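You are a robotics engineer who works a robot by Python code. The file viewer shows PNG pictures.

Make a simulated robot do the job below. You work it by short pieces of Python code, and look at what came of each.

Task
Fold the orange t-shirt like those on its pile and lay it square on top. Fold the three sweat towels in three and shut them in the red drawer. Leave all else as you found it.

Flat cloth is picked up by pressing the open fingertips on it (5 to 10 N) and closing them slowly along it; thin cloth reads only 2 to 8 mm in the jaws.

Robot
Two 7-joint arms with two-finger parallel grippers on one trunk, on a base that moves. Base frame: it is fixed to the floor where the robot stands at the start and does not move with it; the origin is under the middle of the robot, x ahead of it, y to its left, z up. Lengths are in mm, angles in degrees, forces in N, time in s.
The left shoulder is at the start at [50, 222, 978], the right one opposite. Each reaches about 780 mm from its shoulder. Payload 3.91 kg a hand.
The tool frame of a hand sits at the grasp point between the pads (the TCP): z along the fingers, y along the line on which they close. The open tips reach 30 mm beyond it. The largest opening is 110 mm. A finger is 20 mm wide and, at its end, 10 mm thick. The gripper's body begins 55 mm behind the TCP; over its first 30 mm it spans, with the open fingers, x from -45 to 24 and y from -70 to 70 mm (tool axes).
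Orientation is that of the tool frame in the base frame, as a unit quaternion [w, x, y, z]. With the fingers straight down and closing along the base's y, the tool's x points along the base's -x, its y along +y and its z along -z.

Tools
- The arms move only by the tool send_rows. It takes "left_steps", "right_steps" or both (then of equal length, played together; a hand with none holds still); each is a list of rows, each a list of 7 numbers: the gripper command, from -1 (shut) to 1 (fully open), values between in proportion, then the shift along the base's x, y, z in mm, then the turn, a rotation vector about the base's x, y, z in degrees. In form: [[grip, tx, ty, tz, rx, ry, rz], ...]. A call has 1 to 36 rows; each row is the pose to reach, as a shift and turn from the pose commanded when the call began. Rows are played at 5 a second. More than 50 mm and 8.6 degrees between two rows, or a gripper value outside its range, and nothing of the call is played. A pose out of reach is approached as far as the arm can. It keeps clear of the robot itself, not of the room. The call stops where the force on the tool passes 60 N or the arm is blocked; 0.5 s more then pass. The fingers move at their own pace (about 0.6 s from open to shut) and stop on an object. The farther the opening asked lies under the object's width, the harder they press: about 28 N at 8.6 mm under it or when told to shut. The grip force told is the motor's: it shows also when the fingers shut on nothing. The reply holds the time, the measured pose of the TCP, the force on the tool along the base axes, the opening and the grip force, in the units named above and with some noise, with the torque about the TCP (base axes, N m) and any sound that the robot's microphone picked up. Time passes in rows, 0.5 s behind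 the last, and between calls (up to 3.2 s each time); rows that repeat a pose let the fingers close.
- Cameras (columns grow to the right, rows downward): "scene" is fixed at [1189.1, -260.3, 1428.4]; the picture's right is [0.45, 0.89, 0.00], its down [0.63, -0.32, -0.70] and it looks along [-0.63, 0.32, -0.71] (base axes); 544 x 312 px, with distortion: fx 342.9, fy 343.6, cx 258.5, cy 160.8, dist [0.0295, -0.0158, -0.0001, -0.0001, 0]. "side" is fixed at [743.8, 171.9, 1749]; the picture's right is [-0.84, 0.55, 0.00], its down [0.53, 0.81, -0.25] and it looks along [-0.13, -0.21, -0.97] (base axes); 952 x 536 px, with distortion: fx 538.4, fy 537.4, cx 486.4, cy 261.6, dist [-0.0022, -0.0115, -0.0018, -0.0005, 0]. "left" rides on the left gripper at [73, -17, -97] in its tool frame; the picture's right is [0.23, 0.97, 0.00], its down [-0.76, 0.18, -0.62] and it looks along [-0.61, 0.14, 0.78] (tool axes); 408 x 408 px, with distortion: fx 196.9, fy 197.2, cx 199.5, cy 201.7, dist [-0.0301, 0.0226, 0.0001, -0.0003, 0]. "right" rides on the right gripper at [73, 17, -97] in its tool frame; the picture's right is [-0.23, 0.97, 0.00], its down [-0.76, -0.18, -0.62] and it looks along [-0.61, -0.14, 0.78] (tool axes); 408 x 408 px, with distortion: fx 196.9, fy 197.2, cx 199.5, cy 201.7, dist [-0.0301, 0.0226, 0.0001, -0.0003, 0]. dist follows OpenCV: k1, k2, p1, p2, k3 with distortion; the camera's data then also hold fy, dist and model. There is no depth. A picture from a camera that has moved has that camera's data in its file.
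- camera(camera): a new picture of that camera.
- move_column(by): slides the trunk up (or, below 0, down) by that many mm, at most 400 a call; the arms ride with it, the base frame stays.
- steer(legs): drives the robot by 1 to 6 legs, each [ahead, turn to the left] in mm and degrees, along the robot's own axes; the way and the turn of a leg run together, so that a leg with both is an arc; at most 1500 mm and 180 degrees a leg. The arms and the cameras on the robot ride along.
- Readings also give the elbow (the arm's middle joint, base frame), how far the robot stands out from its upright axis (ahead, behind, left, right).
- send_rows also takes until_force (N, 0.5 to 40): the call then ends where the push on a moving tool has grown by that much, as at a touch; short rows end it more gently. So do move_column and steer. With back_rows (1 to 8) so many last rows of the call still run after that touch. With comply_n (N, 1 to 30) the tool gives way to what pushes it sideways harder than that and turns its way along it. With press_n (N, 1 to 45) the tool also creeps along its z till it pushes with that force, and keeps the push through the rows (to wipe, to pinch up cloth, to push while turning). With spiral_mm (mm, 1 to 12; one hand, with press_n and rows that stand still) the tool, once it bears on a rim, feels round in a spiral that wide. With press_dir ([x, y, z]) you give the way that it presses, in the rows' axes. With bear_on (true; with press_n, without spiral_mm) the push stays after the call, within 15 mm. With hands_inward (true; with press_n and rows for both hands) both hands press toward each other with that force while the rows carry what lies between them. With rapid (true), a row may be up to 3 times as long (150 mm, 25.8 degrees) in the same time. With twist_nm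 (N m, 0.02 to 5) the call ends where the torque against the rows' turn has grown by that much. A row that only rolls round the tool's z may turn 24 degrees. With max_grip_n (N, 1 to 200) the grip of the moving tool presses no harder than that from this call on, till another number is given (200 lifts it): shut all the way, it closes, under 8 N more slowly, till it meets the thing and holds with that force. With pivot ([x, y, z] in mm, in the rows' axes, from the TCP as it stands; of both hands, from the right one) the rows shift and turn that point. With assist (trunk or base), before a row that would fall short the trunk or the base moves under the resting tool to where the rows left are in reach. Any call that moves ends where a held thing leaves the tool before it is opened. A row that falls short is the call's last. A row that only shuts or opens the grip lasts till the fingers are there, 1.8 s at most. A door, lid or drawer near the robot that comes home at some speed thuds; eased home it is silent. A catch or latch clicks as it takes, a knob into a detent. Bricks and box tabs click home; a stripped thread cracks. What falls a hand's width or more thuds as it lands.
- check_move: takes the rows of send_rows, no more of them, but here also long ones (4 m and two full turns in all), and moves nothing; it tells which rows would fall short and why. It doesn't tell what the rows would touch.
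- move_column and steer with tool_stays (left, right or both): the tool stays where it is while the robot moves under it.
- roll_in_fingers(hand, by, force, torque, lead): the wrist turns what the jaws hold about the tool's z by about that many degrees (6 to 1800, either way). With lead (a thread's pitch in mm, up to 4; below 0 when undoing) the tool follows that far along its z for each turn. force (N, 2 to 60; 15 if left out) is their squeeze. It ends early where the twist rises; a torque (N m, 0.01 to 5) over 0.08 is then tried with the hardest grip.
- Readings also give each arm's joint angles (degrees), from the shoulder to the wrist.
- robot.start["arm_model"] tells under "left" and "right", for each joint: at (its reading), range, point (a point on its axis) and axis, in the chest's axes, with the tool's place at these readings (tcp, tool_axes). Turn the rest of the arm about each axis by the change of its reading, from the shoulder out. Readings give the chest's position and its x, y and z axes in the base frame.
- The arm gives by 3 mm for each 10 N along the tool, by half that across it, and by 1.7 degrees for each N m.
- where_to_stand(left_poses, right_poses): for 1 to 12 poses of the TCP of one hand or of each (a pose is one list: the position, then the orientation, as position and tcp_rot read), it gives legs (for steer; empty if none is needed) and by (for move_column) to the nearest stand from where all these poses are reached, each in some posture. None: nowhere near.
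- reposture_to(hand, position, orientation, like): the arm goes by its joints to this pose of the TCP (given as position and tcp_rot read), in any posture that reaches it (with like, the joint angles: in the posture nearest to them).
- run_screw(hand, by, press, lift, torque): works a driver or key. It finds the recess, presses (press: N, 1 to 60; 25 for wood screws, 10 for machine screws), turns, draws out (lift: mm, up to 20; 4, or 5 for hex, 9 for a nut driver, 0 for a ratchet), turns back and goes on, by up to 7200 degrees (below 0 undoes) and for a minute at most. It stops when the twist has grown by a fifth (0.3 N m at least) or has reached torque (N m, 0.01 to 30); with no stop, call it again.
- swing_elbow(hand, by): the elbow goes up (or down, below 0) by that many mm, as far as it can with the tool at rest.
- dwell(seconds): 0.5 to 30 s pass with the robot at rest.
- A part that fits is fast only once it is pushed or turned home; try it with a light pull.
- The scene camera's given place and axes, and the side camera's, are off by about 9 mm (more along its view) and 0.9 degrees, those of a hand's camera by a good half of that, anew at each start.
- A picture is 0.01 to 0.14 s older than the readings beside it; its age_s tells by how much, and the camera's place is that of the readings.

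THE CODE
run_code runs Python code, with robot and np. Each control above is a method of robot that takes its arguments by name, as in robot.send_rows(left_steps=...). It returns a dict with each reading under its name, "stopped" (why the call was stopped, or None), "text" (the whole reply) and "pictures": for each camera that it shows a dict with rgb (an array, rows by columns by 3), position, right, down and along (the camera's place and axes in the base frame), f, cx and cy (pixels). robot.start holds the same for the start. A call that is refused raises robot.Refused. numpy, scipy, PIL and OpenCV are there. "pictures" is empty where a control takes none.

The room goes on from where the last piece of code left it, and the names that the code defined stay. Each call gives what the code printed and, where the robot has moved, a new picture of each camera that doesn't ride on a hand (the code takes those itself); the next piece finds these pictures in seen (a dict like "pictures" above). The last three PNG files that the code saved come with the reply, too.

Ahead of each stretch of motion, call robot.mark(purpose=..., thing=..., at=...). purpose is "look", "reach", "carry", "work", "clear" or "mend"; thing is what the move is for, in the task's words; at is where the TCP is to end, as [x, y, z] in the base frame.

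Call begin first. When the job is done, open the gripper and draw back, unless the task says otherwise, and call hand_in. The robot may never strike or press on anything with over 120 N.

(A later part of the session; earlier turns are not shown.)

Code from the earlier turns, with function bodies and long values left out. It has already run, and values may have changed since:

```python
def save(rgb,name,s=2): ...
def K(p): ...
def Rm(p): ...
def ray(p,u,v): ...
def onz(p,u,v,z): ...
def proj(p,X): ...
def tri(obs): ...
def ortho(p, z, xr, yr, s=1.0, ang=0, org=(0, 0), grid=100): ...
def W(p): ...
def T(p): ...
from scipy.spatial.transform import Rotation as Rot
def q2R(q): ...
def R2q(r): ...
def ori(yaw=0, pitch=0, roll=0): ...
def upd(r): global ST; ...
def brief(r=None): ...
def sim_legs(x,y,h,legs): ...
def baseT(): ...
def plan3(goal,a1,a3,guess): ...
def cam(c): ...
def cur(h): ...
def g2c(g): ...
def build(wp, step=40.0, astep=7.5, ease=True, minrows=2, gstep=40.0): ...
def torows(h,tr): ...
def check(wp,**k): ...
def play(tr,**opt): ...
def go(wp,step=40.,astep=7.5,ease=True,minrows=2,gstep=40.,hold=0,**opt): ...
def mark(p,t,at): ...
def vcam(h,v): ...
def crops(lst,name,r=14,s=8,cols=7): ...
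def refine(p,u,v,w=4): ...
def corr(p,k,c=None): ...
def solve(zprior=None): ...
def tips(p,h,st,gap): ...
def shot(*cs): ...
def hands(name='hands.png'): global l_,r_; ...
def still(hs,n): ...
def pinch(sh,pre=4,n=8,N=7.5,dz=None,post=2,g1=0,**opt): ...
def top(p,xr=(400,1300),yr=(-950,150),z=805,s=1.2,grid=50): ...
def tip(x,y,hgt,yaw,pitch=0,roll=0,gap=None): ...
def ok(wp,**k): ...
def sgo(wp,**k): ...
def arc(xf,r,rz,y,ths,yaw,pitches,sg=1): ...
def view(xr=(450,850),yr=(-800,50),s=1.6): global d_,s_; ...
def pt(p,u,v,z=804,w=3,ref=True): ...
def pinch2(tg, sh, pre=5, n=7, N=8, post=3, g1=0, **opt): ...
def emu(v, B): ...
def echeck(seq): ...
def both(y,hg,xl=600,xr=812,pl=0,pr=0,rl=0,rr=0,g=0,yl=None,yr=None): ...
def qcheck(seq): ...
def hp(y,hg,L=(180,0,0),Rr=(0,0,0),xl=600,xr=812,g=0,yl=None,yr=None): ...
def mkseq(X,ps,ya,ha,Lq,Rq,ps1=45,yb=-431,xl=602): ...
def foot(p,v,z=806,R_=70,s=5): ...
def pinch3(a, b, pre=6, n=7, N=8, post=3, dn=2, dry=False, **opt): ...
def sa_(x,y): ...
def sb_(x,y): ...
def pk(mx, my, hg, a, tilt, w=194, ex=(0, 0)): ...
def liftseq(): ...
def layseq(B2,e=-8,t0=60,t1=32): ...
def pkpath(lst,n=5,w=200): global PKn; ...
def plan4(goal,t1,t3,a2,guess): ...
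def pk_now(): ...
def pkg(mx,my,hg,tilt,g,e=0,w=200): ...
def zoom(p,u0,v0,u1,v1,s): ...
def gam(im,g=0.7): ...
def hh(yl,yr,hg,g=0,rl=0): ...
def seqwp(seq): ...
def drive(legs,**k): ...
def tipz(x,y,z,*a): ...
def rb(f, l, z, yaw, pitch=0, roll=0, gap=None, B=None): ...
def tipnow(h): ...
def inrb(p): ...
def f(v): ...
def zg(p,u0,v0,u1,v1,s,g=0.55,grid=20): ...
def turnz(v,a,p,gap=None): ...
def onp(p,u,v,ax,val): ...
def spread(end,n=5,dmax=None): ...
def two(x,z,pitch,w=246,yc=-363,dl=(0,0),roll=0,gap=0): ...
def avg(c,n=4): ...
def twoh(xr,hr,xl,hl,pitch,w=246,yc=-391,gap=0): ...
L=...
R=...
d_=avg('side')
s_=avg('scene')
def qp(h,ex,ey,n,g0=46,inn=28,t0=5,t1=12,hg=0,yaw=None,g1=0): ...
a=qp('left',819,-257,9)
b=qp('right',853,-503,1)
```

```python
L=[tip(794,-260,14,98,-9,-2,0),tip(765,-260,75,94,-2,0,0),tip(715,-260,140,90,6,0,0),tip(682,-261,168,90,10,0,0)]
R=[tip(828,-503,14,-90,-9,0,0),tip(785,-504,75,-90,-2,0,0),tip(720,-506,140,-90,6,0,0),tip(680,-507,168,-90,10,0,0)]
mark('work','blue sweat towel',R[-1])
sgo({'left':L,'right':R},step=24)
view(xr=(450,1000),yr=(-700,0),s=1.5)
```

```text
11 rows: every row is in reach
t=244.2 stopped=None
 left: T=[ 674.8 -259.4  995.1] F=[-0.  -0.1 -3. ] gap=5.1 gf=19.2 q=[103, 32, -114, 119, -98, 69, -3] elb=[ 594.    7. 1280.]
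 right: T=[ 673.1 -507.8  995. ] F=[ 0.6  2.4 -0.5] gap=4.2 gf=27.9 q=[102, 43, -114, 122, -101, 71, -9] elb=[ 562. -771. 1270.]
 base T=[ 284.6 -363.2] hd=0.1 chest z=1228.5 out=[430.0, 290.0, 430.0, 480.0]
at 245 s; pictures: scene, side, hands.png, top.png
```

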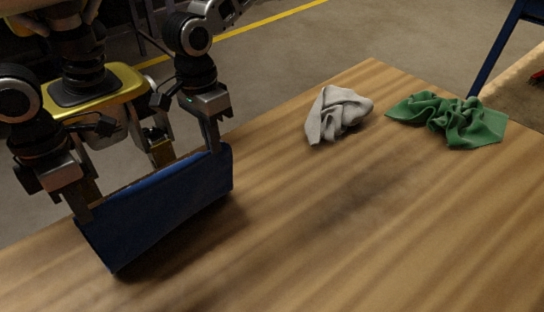

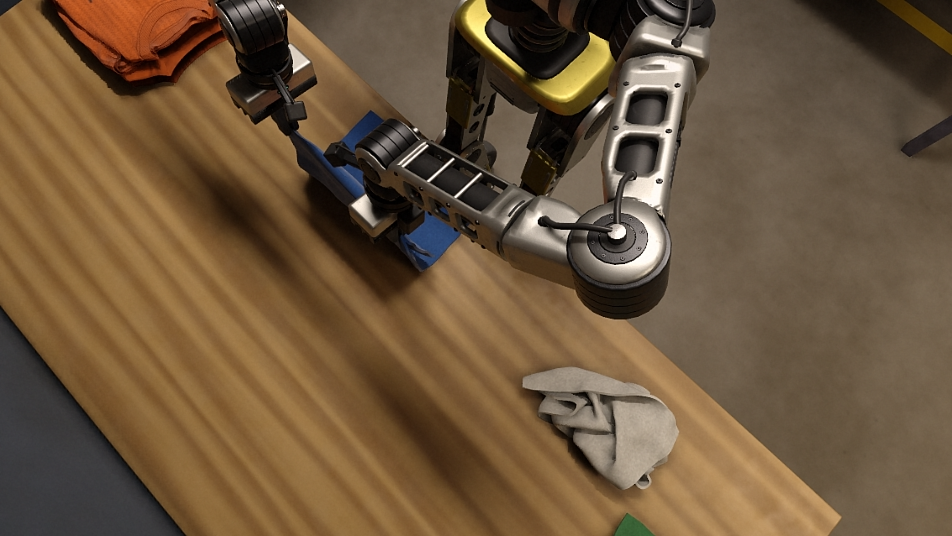

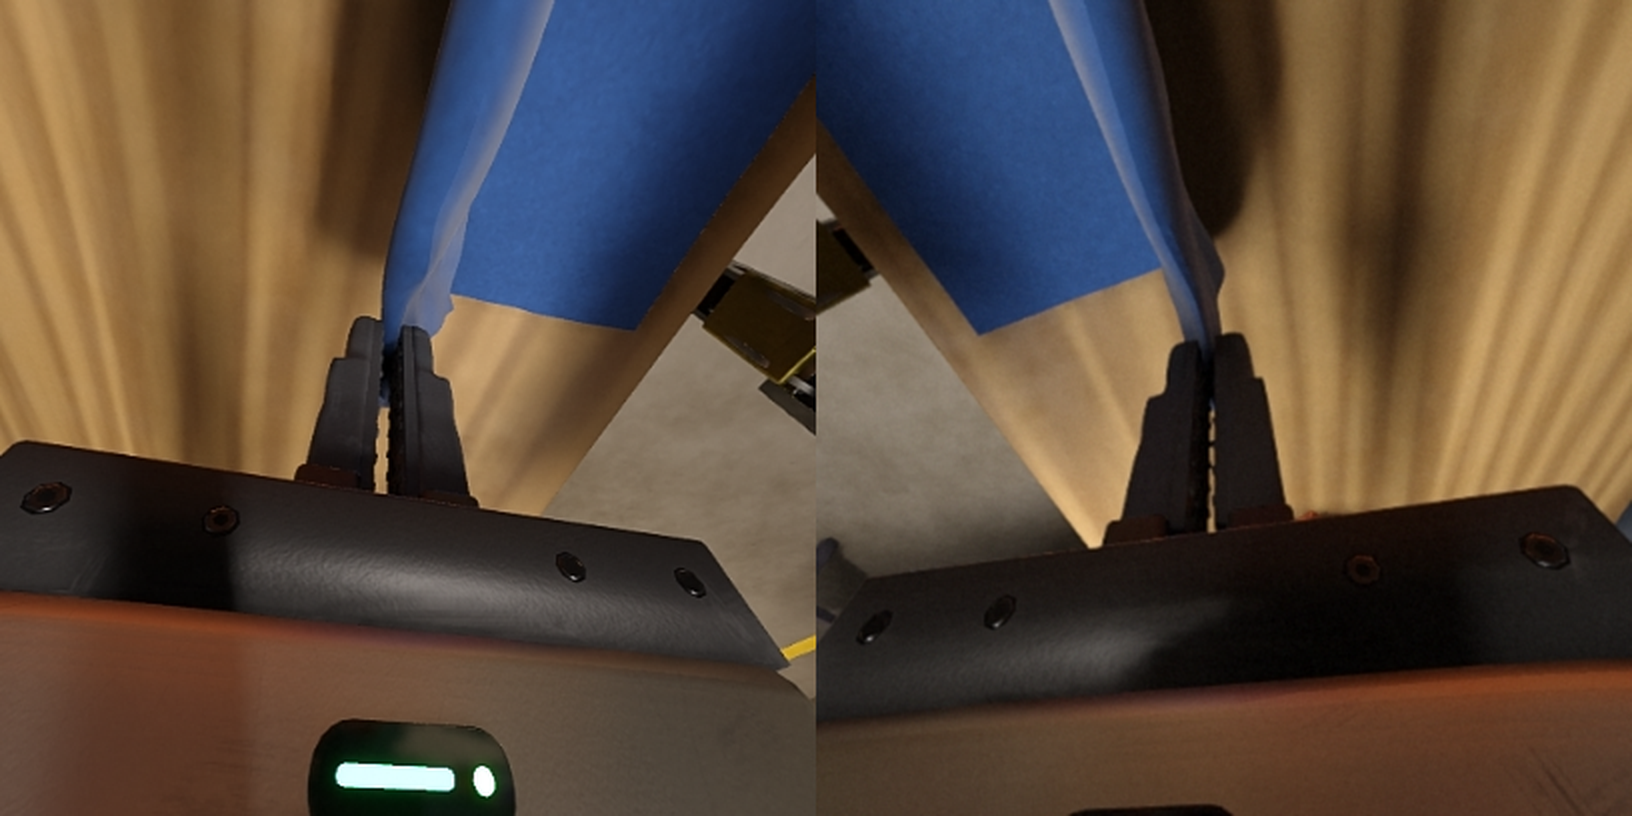

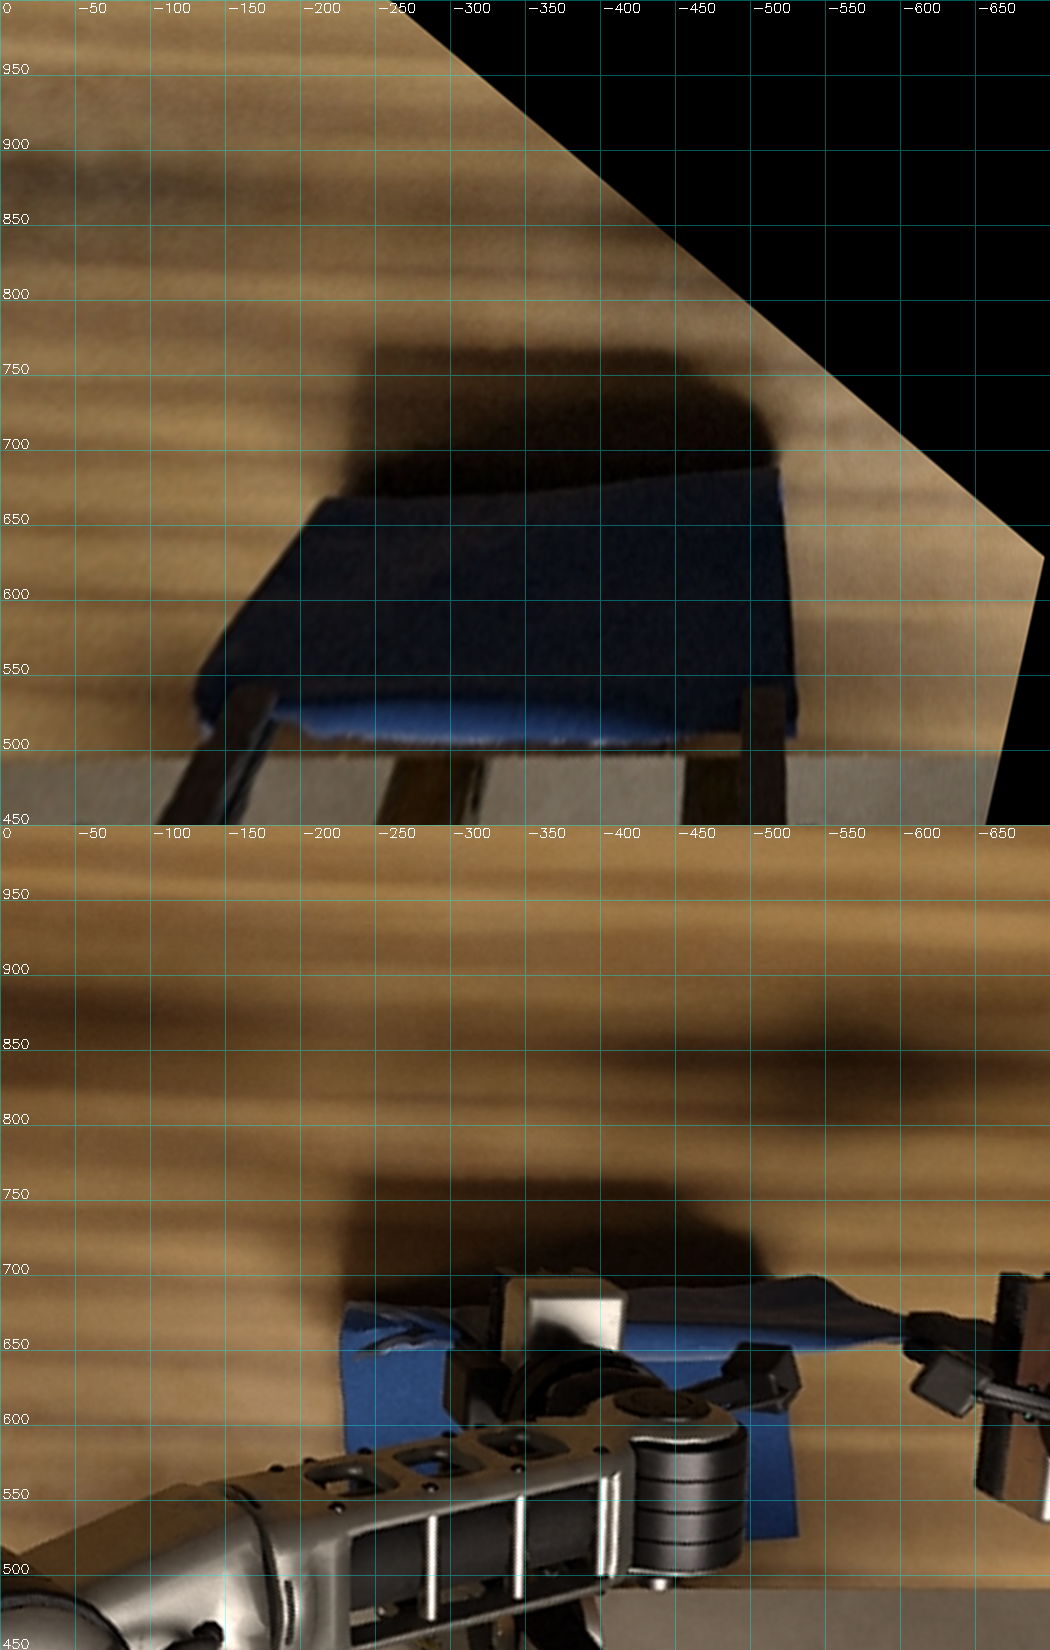

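```python
L=[tip(655,-263,128,90,12,0,0),tip(606,-264,76,90,15,0,0),tip(562,-264,32,90,18,0,0),tip(546,-264,16,90,20,0,0)]
R=[tip(652,-509,132,-90,12,0,0),tip(600,-510,80,-90,15,0,0),tip(554,-510,32,-90,18,0,0),tip(538,-510,16,-90,20,0,0)]
mark('work','blue sweat towel',R[-1])
sgo({'left':L,'right':R},step=22)
L=[tip(543,-264,20,90,17,0,20),tip(535,-264,30,90,10,0,48)]
R=[tip(536,-510,20,-90,17,0,20),tip(532,-508,30,-90,10,0,48)]
sgo({'left':L,'right':R},step=22,gstep=16)
view(xr=(450,800),yr=(-620,-120),s=2.2)
```

```text
11 rows: every row is in reach
t=248.3 stopped=None
 left: T=[ 535.5 -264.7  847.2] F=[ 1.8  1.1 -0.1] gap=5.1 gf=19.8 q=[76, 21, -132, 132, -150, 80, 40] elb=[ 609.  -43. 1147.]
 right: T=[ 527.7 -509.4  846.2] F=[0.6 0.7 2.4] gap=4.2 gf=28.0 q=[72, 38, -133, 138, -160, 79, 30] elb=[ 563. -753. 1142.]
 base T=[ 284.6 -363.2] hd=0.1 chest z=1228.2 out=[400.0, 290.0, 380.0, 470.0]
5 rows: every row is in reach
t=249.7 stopped=None
 left: T=[ 530.1 -264.4  861. ] F=[ 0.3 -0.2 -1.7] gap=48.0 gf=0.1 q=[80, 24, -128, 132, -136, 72, 32] elb=[ 609.  -27. 1171.]
 right: T=[ 527.4 -508.8  861.3] F=[-0.5  0.  -1. ] gap=48.2 gf=0.0 q=[77, 41, -128, 137, -143, 73, 22] elb=[ 562. -764. 1164.]
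 base T=[ 284.6 -363.2] hd=0.1 chest z=1228.6 out=[390.0, 290.0, 400.0, 480.0]
at 250 s; pictures: scene, side, hands.png, top.png
```

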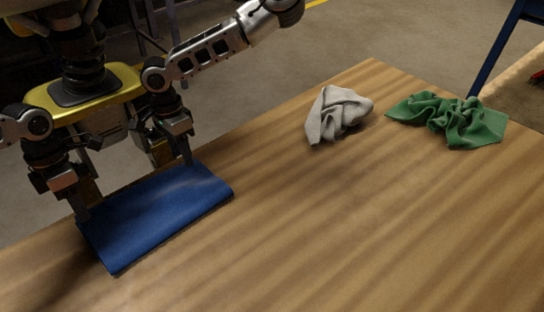

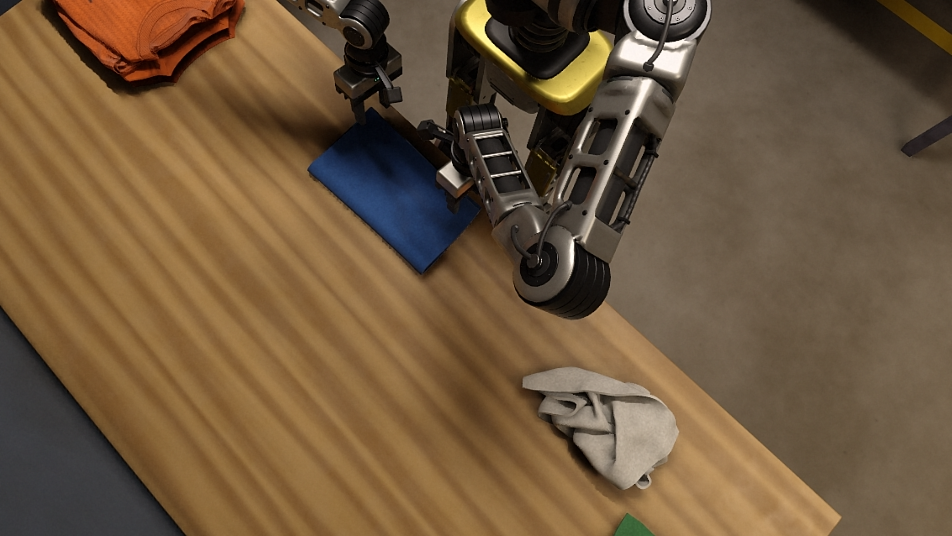

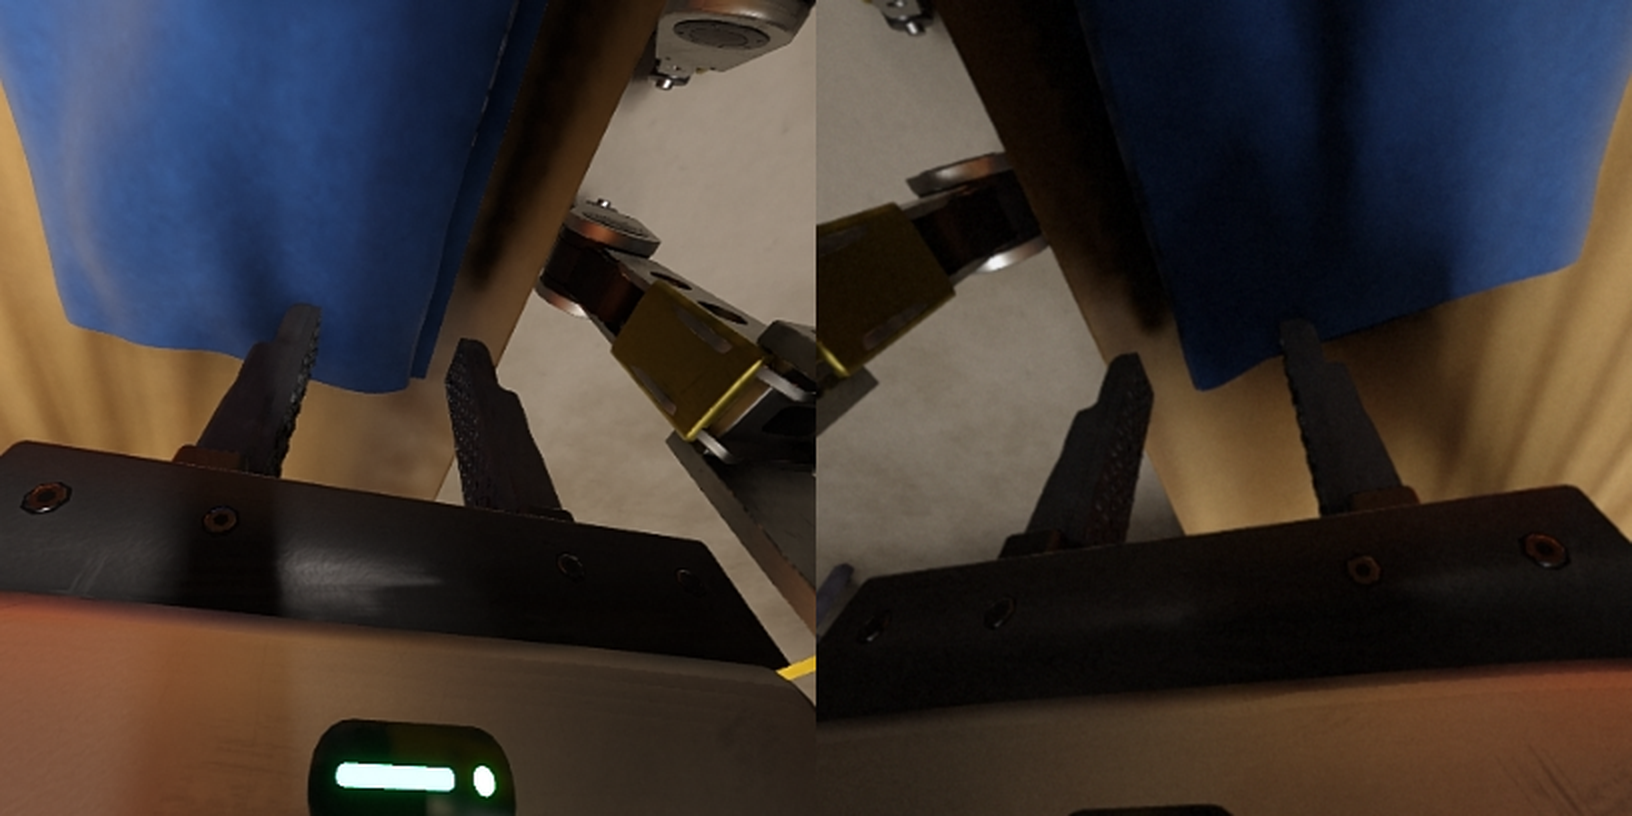

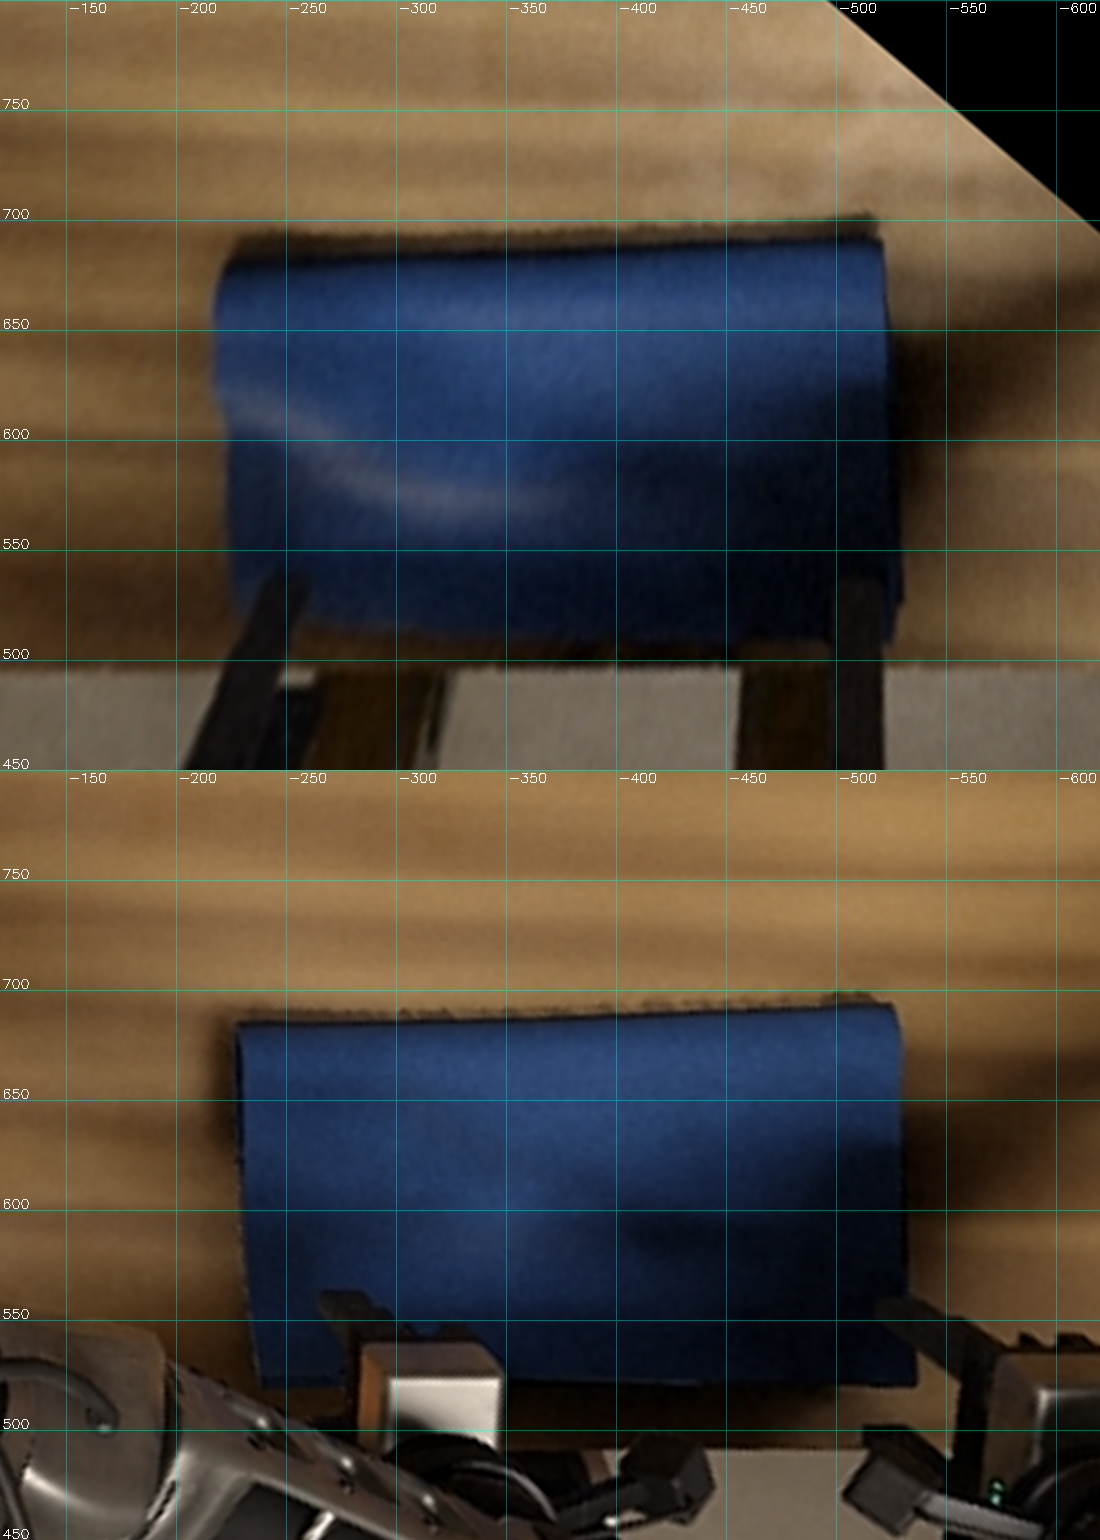

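```python
def hpose(x,y,z,p,g,d=15,yaw=90):
    # bar point d mm behind the fingertips
    t=np.array([x,y,z])+d*np.array([np.sin(np.radians(p)),0,-np.cos(np.radians(p))]);return tipz(*t,yaw,p,0,g)
B0=baseT()
for hd in (35,45,55):
  for p in (45,60):
    B=(B0[0],B0[1],hd);print('==',hd,p)
    echeck([(B,{'left':v}) for v in (hpose(400,150,860,p-10,34),hpose(430,190,760,p,34),hpose(467,200,725,p,34),hpose(300,200,725,p,0),hpose(120,200,725,p,0))])
```

```text
== 35 45
left hand would fall short: row 4, 5 (row 4: joint 7 at its end (1 is at the shoulder); short by 40.0 mm and 1.0 degrees; another posture of the arm reaches the last pose; with assist the robot looks for a place from which the rows are in reach)
== 35 60
left hand would fall short: row 5 (row 5: the arm is stretched; short by 5.0 mm and 0.0 degrees; the last pose is in reach with the trunk moved by -100.0 mm; with assist the robot looks for a place from which the rows are in reach)
== 45 45
left hand would fall short: row 4, 5 (row 4: joint 7 at its end (1 is at the shoulder); short by 29.0 mm and 0.0 degrees; another posture of the arm reaches the last pose; with assist the robot looks for a place from which the rows are in reach)
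== 45 60
every row is in reach
== 55 45
left hand would fall short: row 4, 5 (row 4: joint 7 at its end (1 is at the shoulder); short by 35.0 mm and 0.0 degrees; another posture of the arm reaches the last pose; with assist the robot looks for a place from which the rows are in reach)
== 55 60
left hand would fall short: row 5 (row 5: the arm is stretched; short by 9.0 mm and 0.0 degrees; the last pose is in reach with the trunk moved by -100.0 mm; with assist the robot looks for a place from which the rows are in reach)
at 250 s; pictures: scene, side
```

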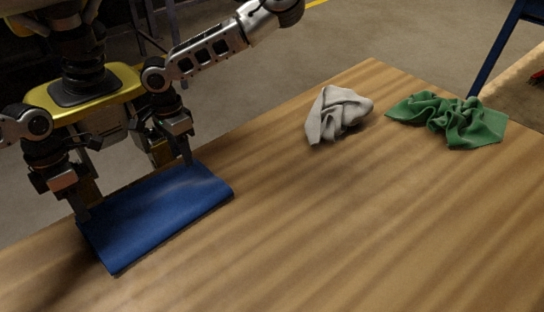

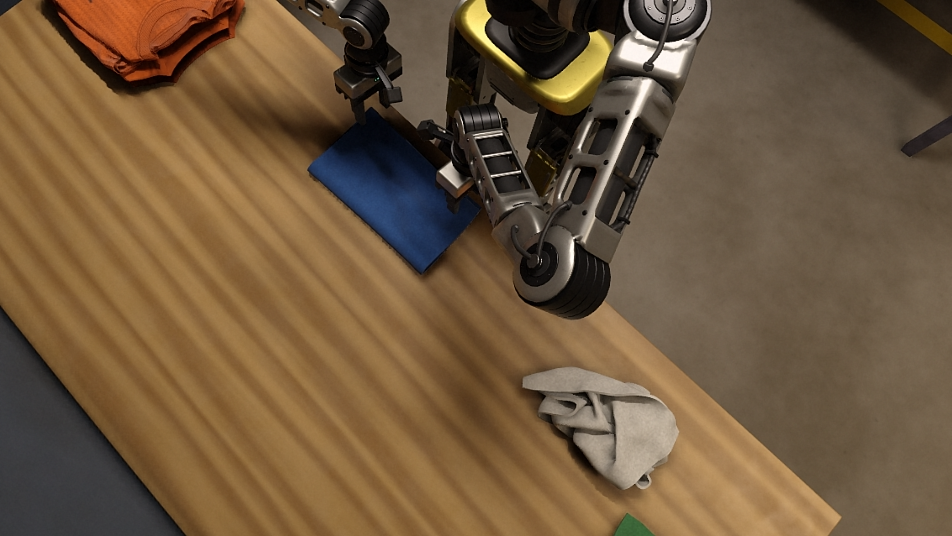

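```python
def asif(v,B):
    # table-frame pose now that becomes v once the base stands at B
    b=baseT();dh=b[2]-B[2];Rz=Rot.from_euler('z',dh,degrees=True)
    p=Rz.apply(np.array(v[:3])-[B[0],B[1],0])+[b[0],b[1],0]
    r=Rz*Rot.from_euler('x',v[5],degrees=True)*Rot.from_euler('y',-v[4],degrees=True)*Rot.from_euler('z',v[3],degrees=True)
    ro,pi,ya=r.as_euler('XYZ',degrees=True);ya+=360*np.round((v[3]+dh-ya)/360)
    return [*p,ya,-pi,ro,v[6]]
B1=(B0[0],B0[1],45)
pre=asif(hpose(350,60,935,35,36),B1);print(np.round(pre))
mark('reach','red drawer',hpose(467,190,725,62,36))
r=sgo({'left':[tip(545,-250,70,86,12,-3,44),pre],'right':[tip(533,-510,60,-90,10,0,48),tip(535,-515,90,-90,8,0,48)]})
if r:
    drive([[0,45]])
    sgo({'left':[hpose(365,130,830,52,36),hpose(385,175,755,62,36)]})
hands()
```

```text
[ 624. -104.  947.   39.   24.  -26.   36.]
9 rows: left hand would fall short: row 4, 5, 6 (row 4: joint 4 at its end (1 is at the shoulder); short by 27.0 mm and 7.0 degrees; another posture of the arm reaches the last pose; with assist the robot looks for a place from which the rows are in reach)
right hand would fall short: row 5, 6, 7, 8, 9 (row 5: joint 4 at its end (1 is at the shoulder); short by 6.0 mm and 0.0 degrees; the last pose is in reach with the trunk moved by -250.0 mm; with assist the robot looks for a place from which the rows are in reach)
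NOT MOVED
at 250 s; pictures: scene, side, hands.png
```

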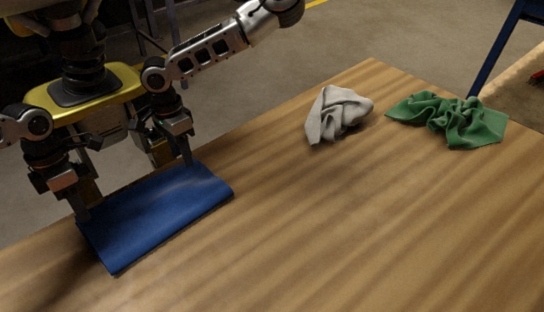

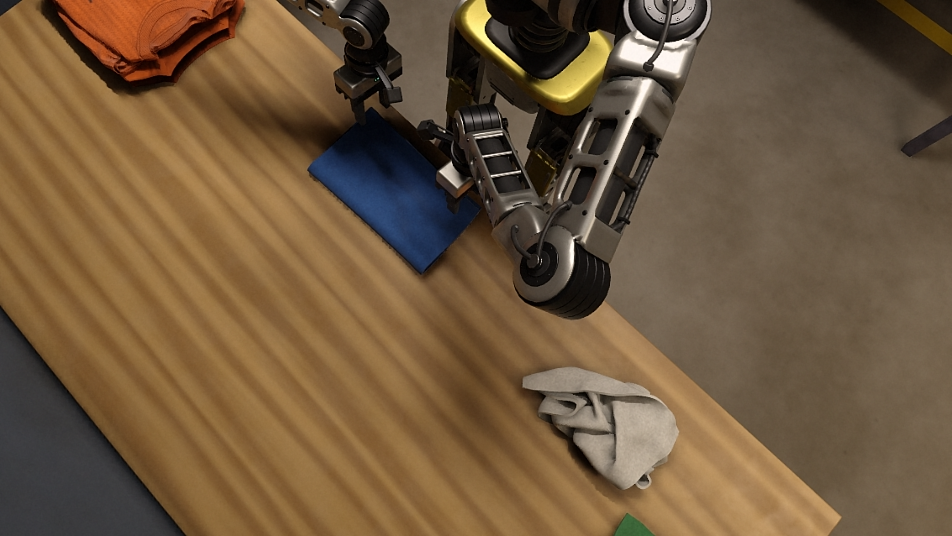

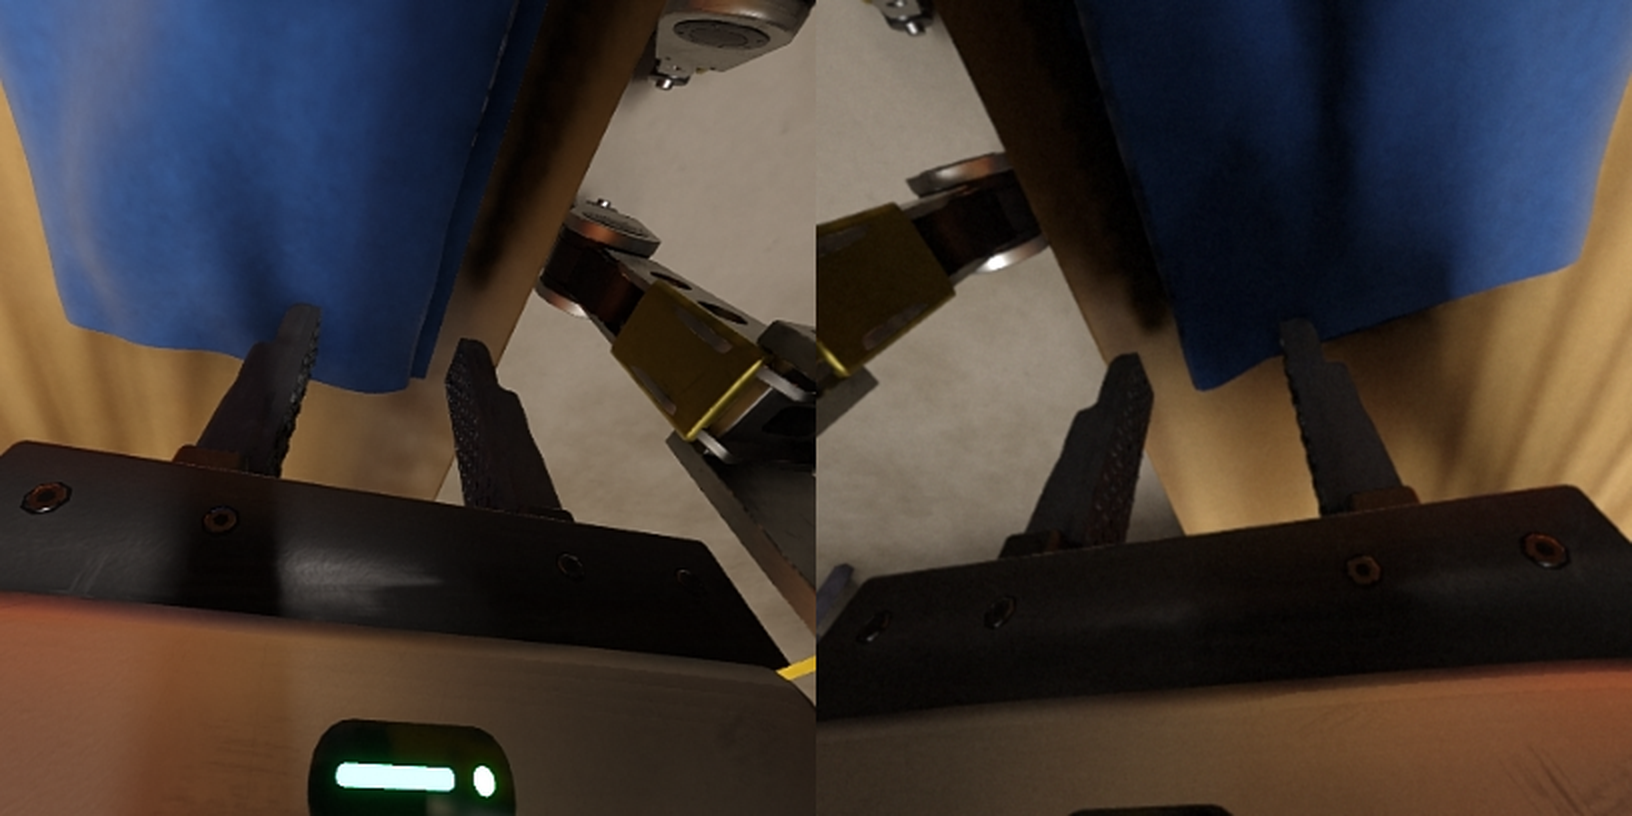

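```python
pre=asif(hpose(390,85,925,28,36),B1);print(np.round(pre))
r=sgo({'left':[tip(575,-240,70,84,8,-3,44),pre],'right':[tip(540,-510,55,-90,5,0,48),tip(550,-510,80,-90,2,0,48)]})
if r:
    drive([[0,45]])
    sgo({'left':[hpose(385,140,830,50,36),hpose(390,180,755,62,36)]})
hands()
```

```text
[ 671. -115.  938.   42.   19.  -21.   36.]
9 rows: every row is in reach
t=252.0 stopped=None
 left: T=[ 671.3 -113.9  938.3] F=[-0.4 -0.9 -1.2] gap=37.0 gf=0.0 q=[94, 75, -122, 124, -112, 38, -78] elb=[ 433.  147. 1226.]
 right: T=[ 548.9 -509.9  912.3] F=[-0.4 -0.1 -0.5] gap=48.2 gf=0.0 q=[89, 44, -122, 137, -118, 70, 9] elb=[ 563. -774. 1214.]
 base T=[ 284.6 -363.2] hd=0.1 chest z=1228.9 out=[420.0, 290.0, 570.0, 490.0]
t=254.5 stopped=None
 left: T=[392.2  84.5 937.9] F=[ 0.2  2.2 -2.2] gap=37.0 gf=0.0 q=[94, 74, -122, 124, -112, 39, -78] elb=[  40.  106. 1225.]
 right: T=[ 580.3 -283.9  912.2] F=[0.1 0.1 0. ] gap=48.2 gf=0.1 q=[89, 44, -122, 137, -118, 70, 9] elb=[ 775. -465. 1214.]
 base T=[ 285.  -358.5] hd=44.3 chest z=1228.9 out=[420.0, 290.0, 570.0, 490.0]
7 rows: every row is in reach
t=257.0 stopped=None
 left: T=[376.8 180.6 762.3] F=[-1.  -0.2 -2.6] gap=37.0 gf=0.0 q=[55, 54, -124, 66, -124, -41, -73] elb=[ 110.  105. 1113.]
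 right: T=[ 580.1 -283.8  912.2] F=[-1.6  0.5  0.5] gap=48.2 gf=0.1 q=[89, 44, -122, 137, -118, 70, 9] elb=[ 775. -464. 1214.]
 base T=[ 284.9 -358.5] hd=44.3 chest z=1229.1 out=[480.0, 290.0, 520.0, 490.0]
at 257 s; pictures: scene, side, hands.png
```

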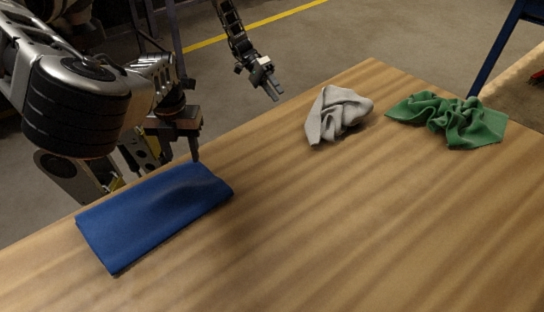

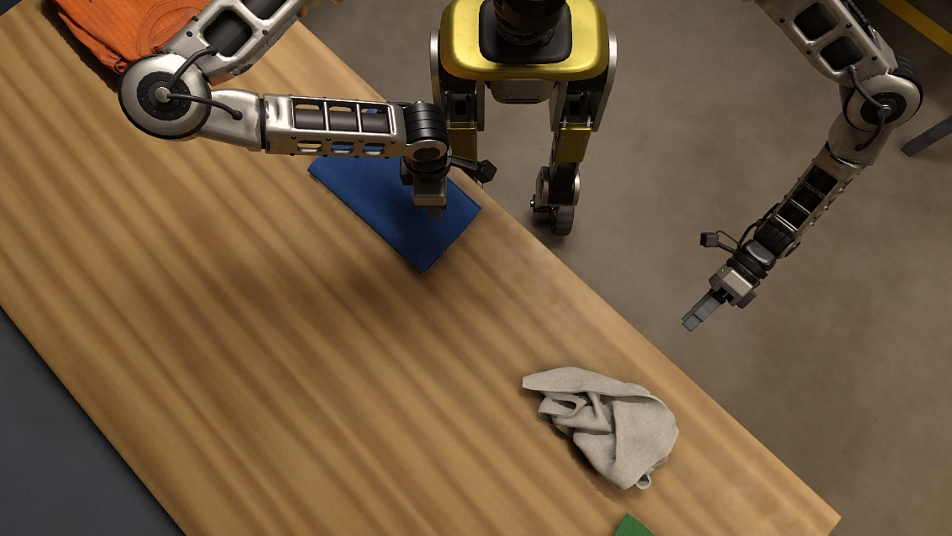

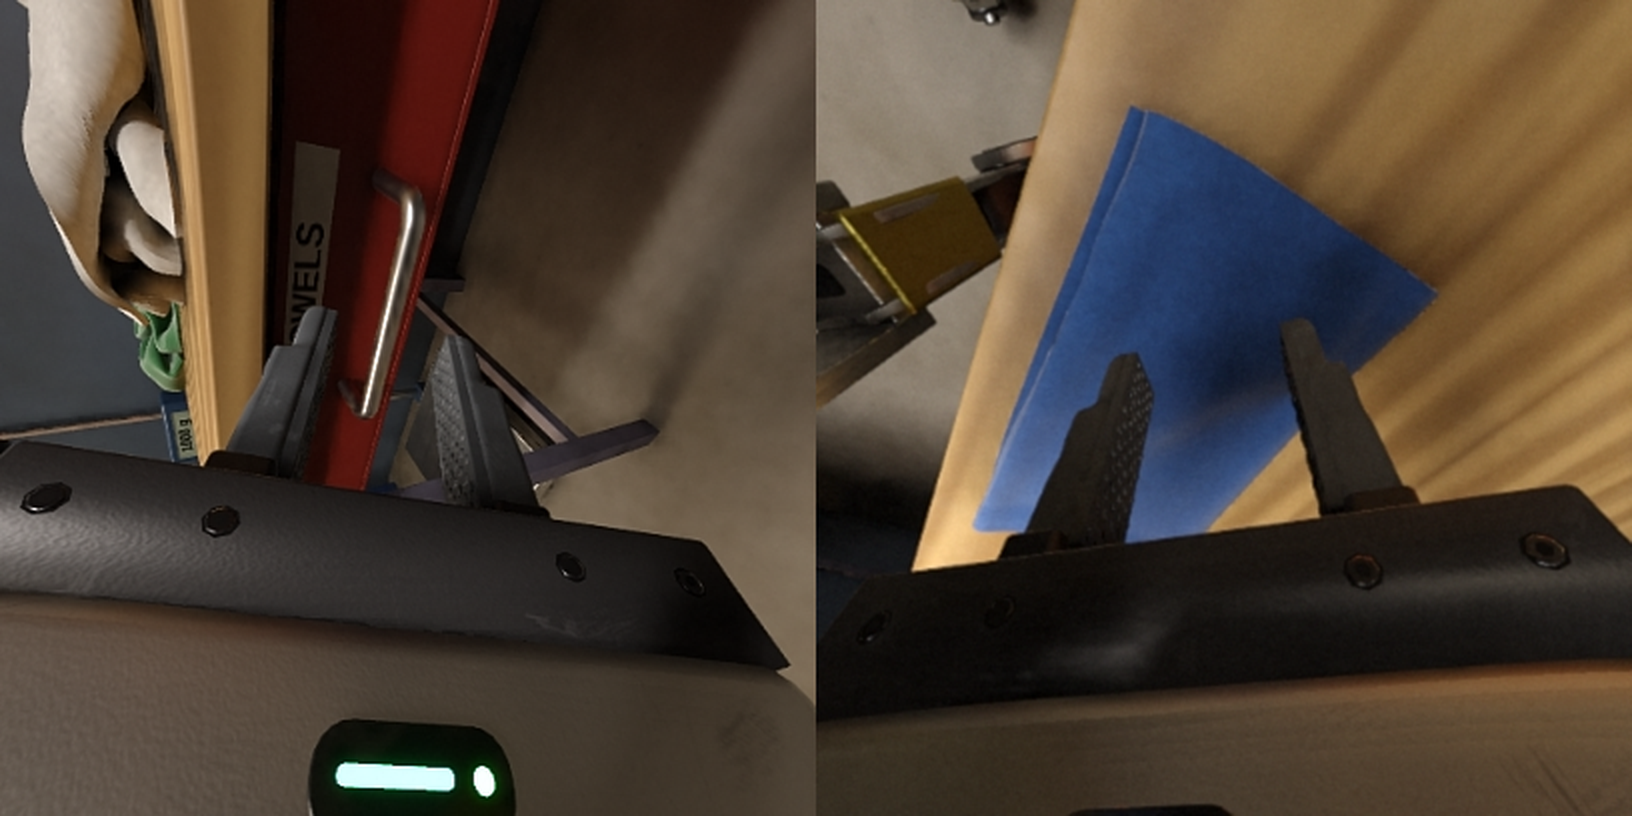

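```python
l1=avg('left');d_=avg('side')
save(np.hstack([zg(l1,120,50,240,230,5,0.6,10),zg(d_,620,290,740,440,6,0.6,10)]),'a.png',1)
for xf in (500,505,510):
    f1=onp(l1,189,89,0,xf);f2=onp(l1,171,194,0,xf);print(xf,np.round(f1),np.round(f2),np.round(onp(l1,207,110,2,f1[2])),np.round(onp(l1,185,200,2,f2[2])))
print('table edge',[np.round(onp(l1,u,v,2,801)) for u,v in [(88,0),(97,100),(110,225)]])
print('drawer top',[np.round(onp(l1,u,v,0,505)) for u,v in [(143,0),(141,150)]],'bottom',[np.round(onp(l1,u,v,0,505)) for u,v in [(249,0),(211,140),(183,245)]])
```

```text
500 [500. 145. 714.] [500. 282. 714.] [458. 152. 714.] [460. 261. 714.]
505 [505. 146. 712.] [505. 287. 711.] [462. 153. 712.] [464. 265. 711.]
510 [510. 147. 709.] [510. 291. 709.] [466. 154. 709.] [468. 268. 709.]
table edge [array([489., 103., 801.]), array([495., 163., 801.]), array([471., 293., 801.])]
drawer top [array([505.,  92., 762.]), array([505., 215., 759.])] bottom [array([505.,  67., 666.]), array([505., 202., 666.]), array([505., 426., 665.])]
at 257 s; pictures: a.png
```

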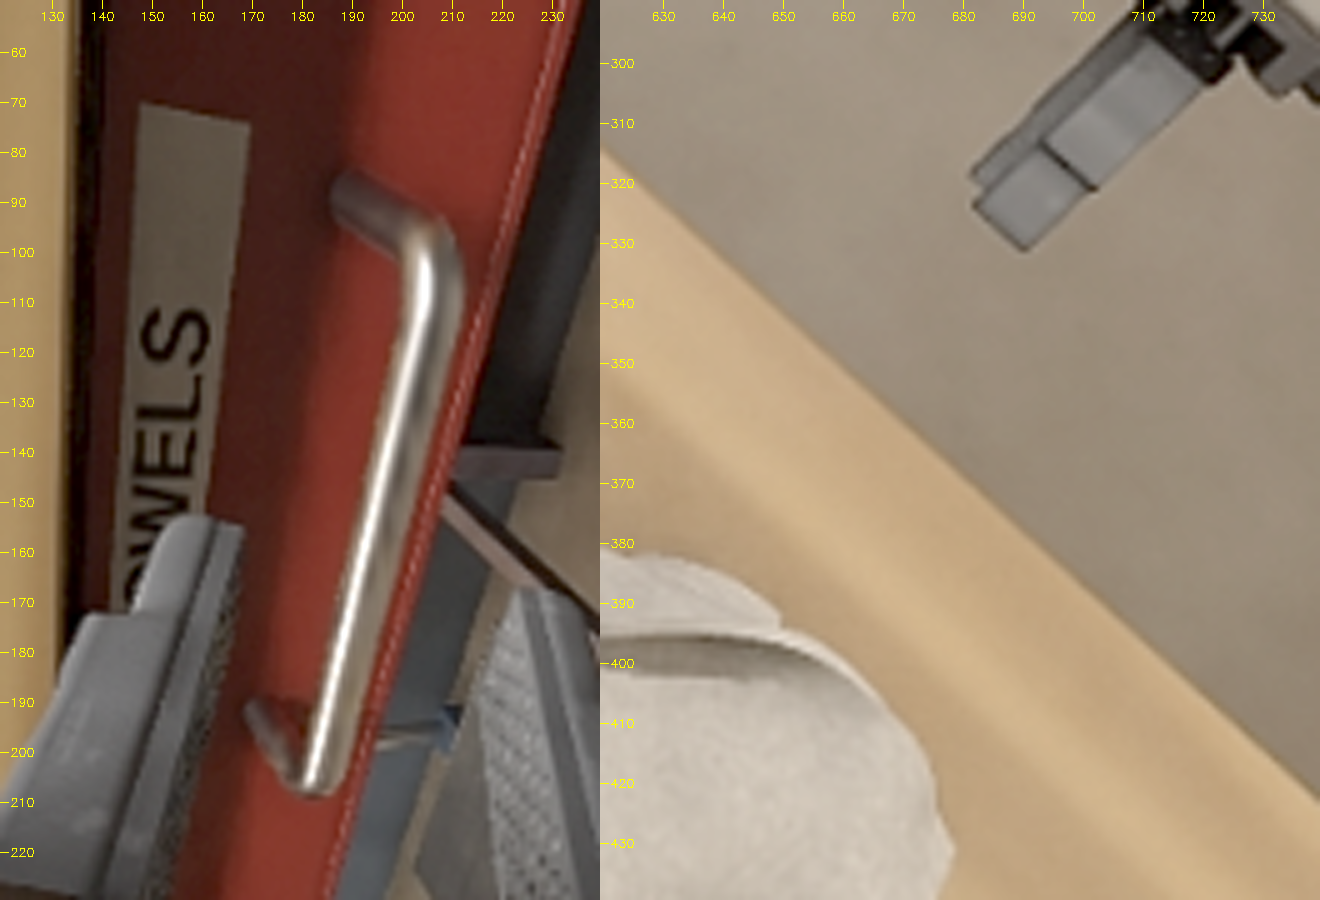

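```python
sgo({'left':[hpose(432,195,724,64,36)]},step=25)
l2=avg('left')
save(zg(l2,100,0,260,260,4,0.6,10),'a.png',1)
```

```text
4 rows: every row is in reach
t=258.2 stopped=None
 left: T=[418.9 194.9 731.2] F=[ 0.3 -0.7 -0.7] gap=37.0 gf=0.1 q=[50, 41, -123, 46, -124, -47, -65] elb=[ 164.   88. 1069.]
 right: T=[ 580.1 -283.8  912.3] F=[-1.7  0.5  0.5] gap=48.2 gf=0.1 q=[89, 44, -122, 137, -118, 70, 9] elb=[ 775. -464. 1214.]
 base T=[ 284.9 -358.5] hd=44.3 chest z=1229.1 out=[520.0, 290.0, 480.0, 490.0]
at 258 s; pictures: scene, side, a.png
```

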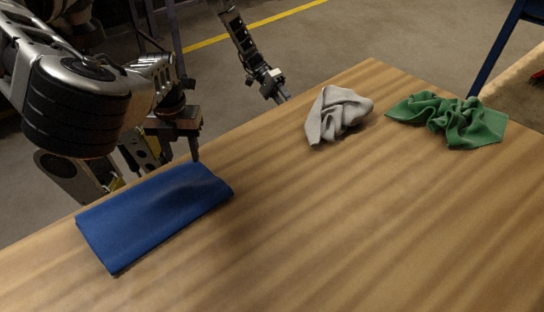

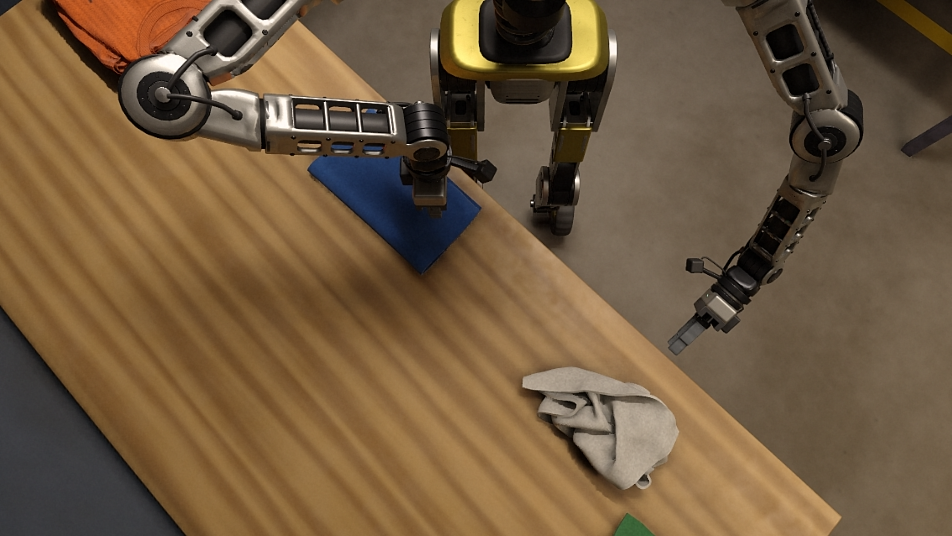

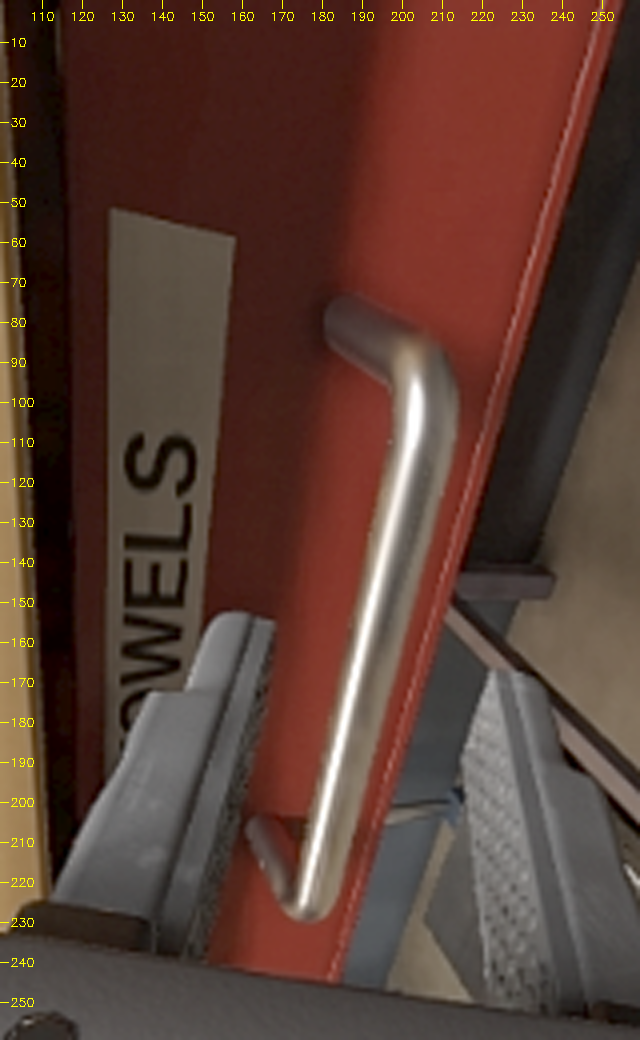

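```python
for n,o in [('lab1',[(l1,147.5,70),(l2,127,51.5)]),('lab2',[(l1,169.5,74.5),(l2,158.3,58.7)]),('foot1',[(l1,189.5,89),(l2,186,80.5)]),('foot2',[(l1,171,192),(l2,164.5,207)]),('bend2',[(l1,182.5,204),(l2,176,224)]),('bend1',[(l1,206.5,102),(l2,205,95)])]:
    X,e=tri(o);print(n,np.round(T(X)),e)
```

```text
lab1 [511. 136. 755.] [0.0, 0.0]
lab2 [510. 136. 733.] [0.3, 0.3]
foot1 [517. 148. 705.] [0.1, 0.1]
foot2 [511. 288. 709.] [0.2, 0.2]
bend2 [468. 275. 711.] [0.0, 0.0]
bend1 [460. 146. 716.] [0.1, 0.1]
at 258 s; pictures: none, as the robot has not moved
```

```python
sgo({'left':[hpose(468,205,710,64,34,d=18)]},step=18)
mark('work','red drawer',hpose(150,205,710,64,0,d=18))
go({'left':[[None]*6+[0]]},minrows=3,ease=False)
r=sgo({'left':[hpose(443,205,710,64,0,d=18)]},step=6,until_force=30)
print(r['text'][:600])
hands()
```

```text
4 rows: every row is in reach
t=259.3 stopped=None
 left: T=[457.1 204.7 715.1] F=[-0.6 -0.2 -2.6] gap=34.0 gf=0.1 q=[46, 29, -125, 25, -126, -52, -54] elb=[ 211.   58. 1034.]
 right: T=[ 580.2 -283.8  912.2] F=[-1.6  0.5  0.5] gap=48.2 gf=0.1 q=[89, 44, -122, 137, -118, 70, 9] elb=[ 775. -464. 1214.]
 base T=[ 284.9 -358.5] hd=44.3 chest z=1229.1 out=[550.0, 290.0, 460.0, 490.0]
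t=260.7 stopped=None
 left: T=[455.8 204.6 713.4] F=[-1.7  1.  -2.9] gap=11.8 gf=28.3 q=[46, 29, -125, 26, -126, -51, -54] elb=[ 210.   58. 1034.]
 right: T=[ 580.1 -283.4  912.3] F=[-1.6  0.2  0.9] gap=48.2 gf=0.0 q=[89, 44, -122, 137, -118, 70, 9] elb=[ 775. -464. 1214.]
 base T=[ 284.9 -358.5] hd=44.3 chest z=1229.1 out=[540.0, 290.0, 460.0, 480.0]
5 rows: every row is in reach
t=262.2 stopped=None
 left: T=[446.5 203.  717.1] F=[ 20.3   1.3 -11.5] gap=11.9 gf=28.0 q=[46, 32, -124, 30, -125, -52, -58] elb=[ 198.   65. 1040.]
 right: T=[ 581.3 -283.2  911.8] F=[-0.6  0.3  1. ] gap=48.2 gf=0.1 q=[89, 44, -122, 137, -118, 70, 9] elb=[ 775. -465. 1214.]
 base T=[ 285.  -358.5] hd=44.3 chest z=1229.2 out=[540.0, 290.0, 470.0, 490.0]
t: 262.2
left_position: [392.0, 294.8, 717.1]
left_tcp_rot: [-0.418, 0.659, -0.526, 0.338]
left_force: [19.5, 5.7, -11.5]
left_moment: [-0.14, -0.06, 0.69]
left_finger_gap: 11.9
left_grip_force: 28.0
left_joint angles: [46.2, 31.9, -123.6, 30.2, -125.0, -51.5, -57.5]
left_elbow: [179.0, 106.0, 1040.0]
right_position: [628.8, -150.7, 911.8]
right_tcp_rot: [0.007, 0.284, 0.959, 0.017]
right_force: [-0.7, 0.2, 1.0]
right_moment: [0.02, -0.13, 0.11]
right_finger_gap: 48.2
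right_grip_force: 0.1
right_joint angles: [88.8, 43.8, -122.1, 137.1, -118.3, 69.5, 8.9]
right_elbow: [857.0, -286.1, 1214.0]
l
at 262 s; pictures: scene, side, hands.png
```

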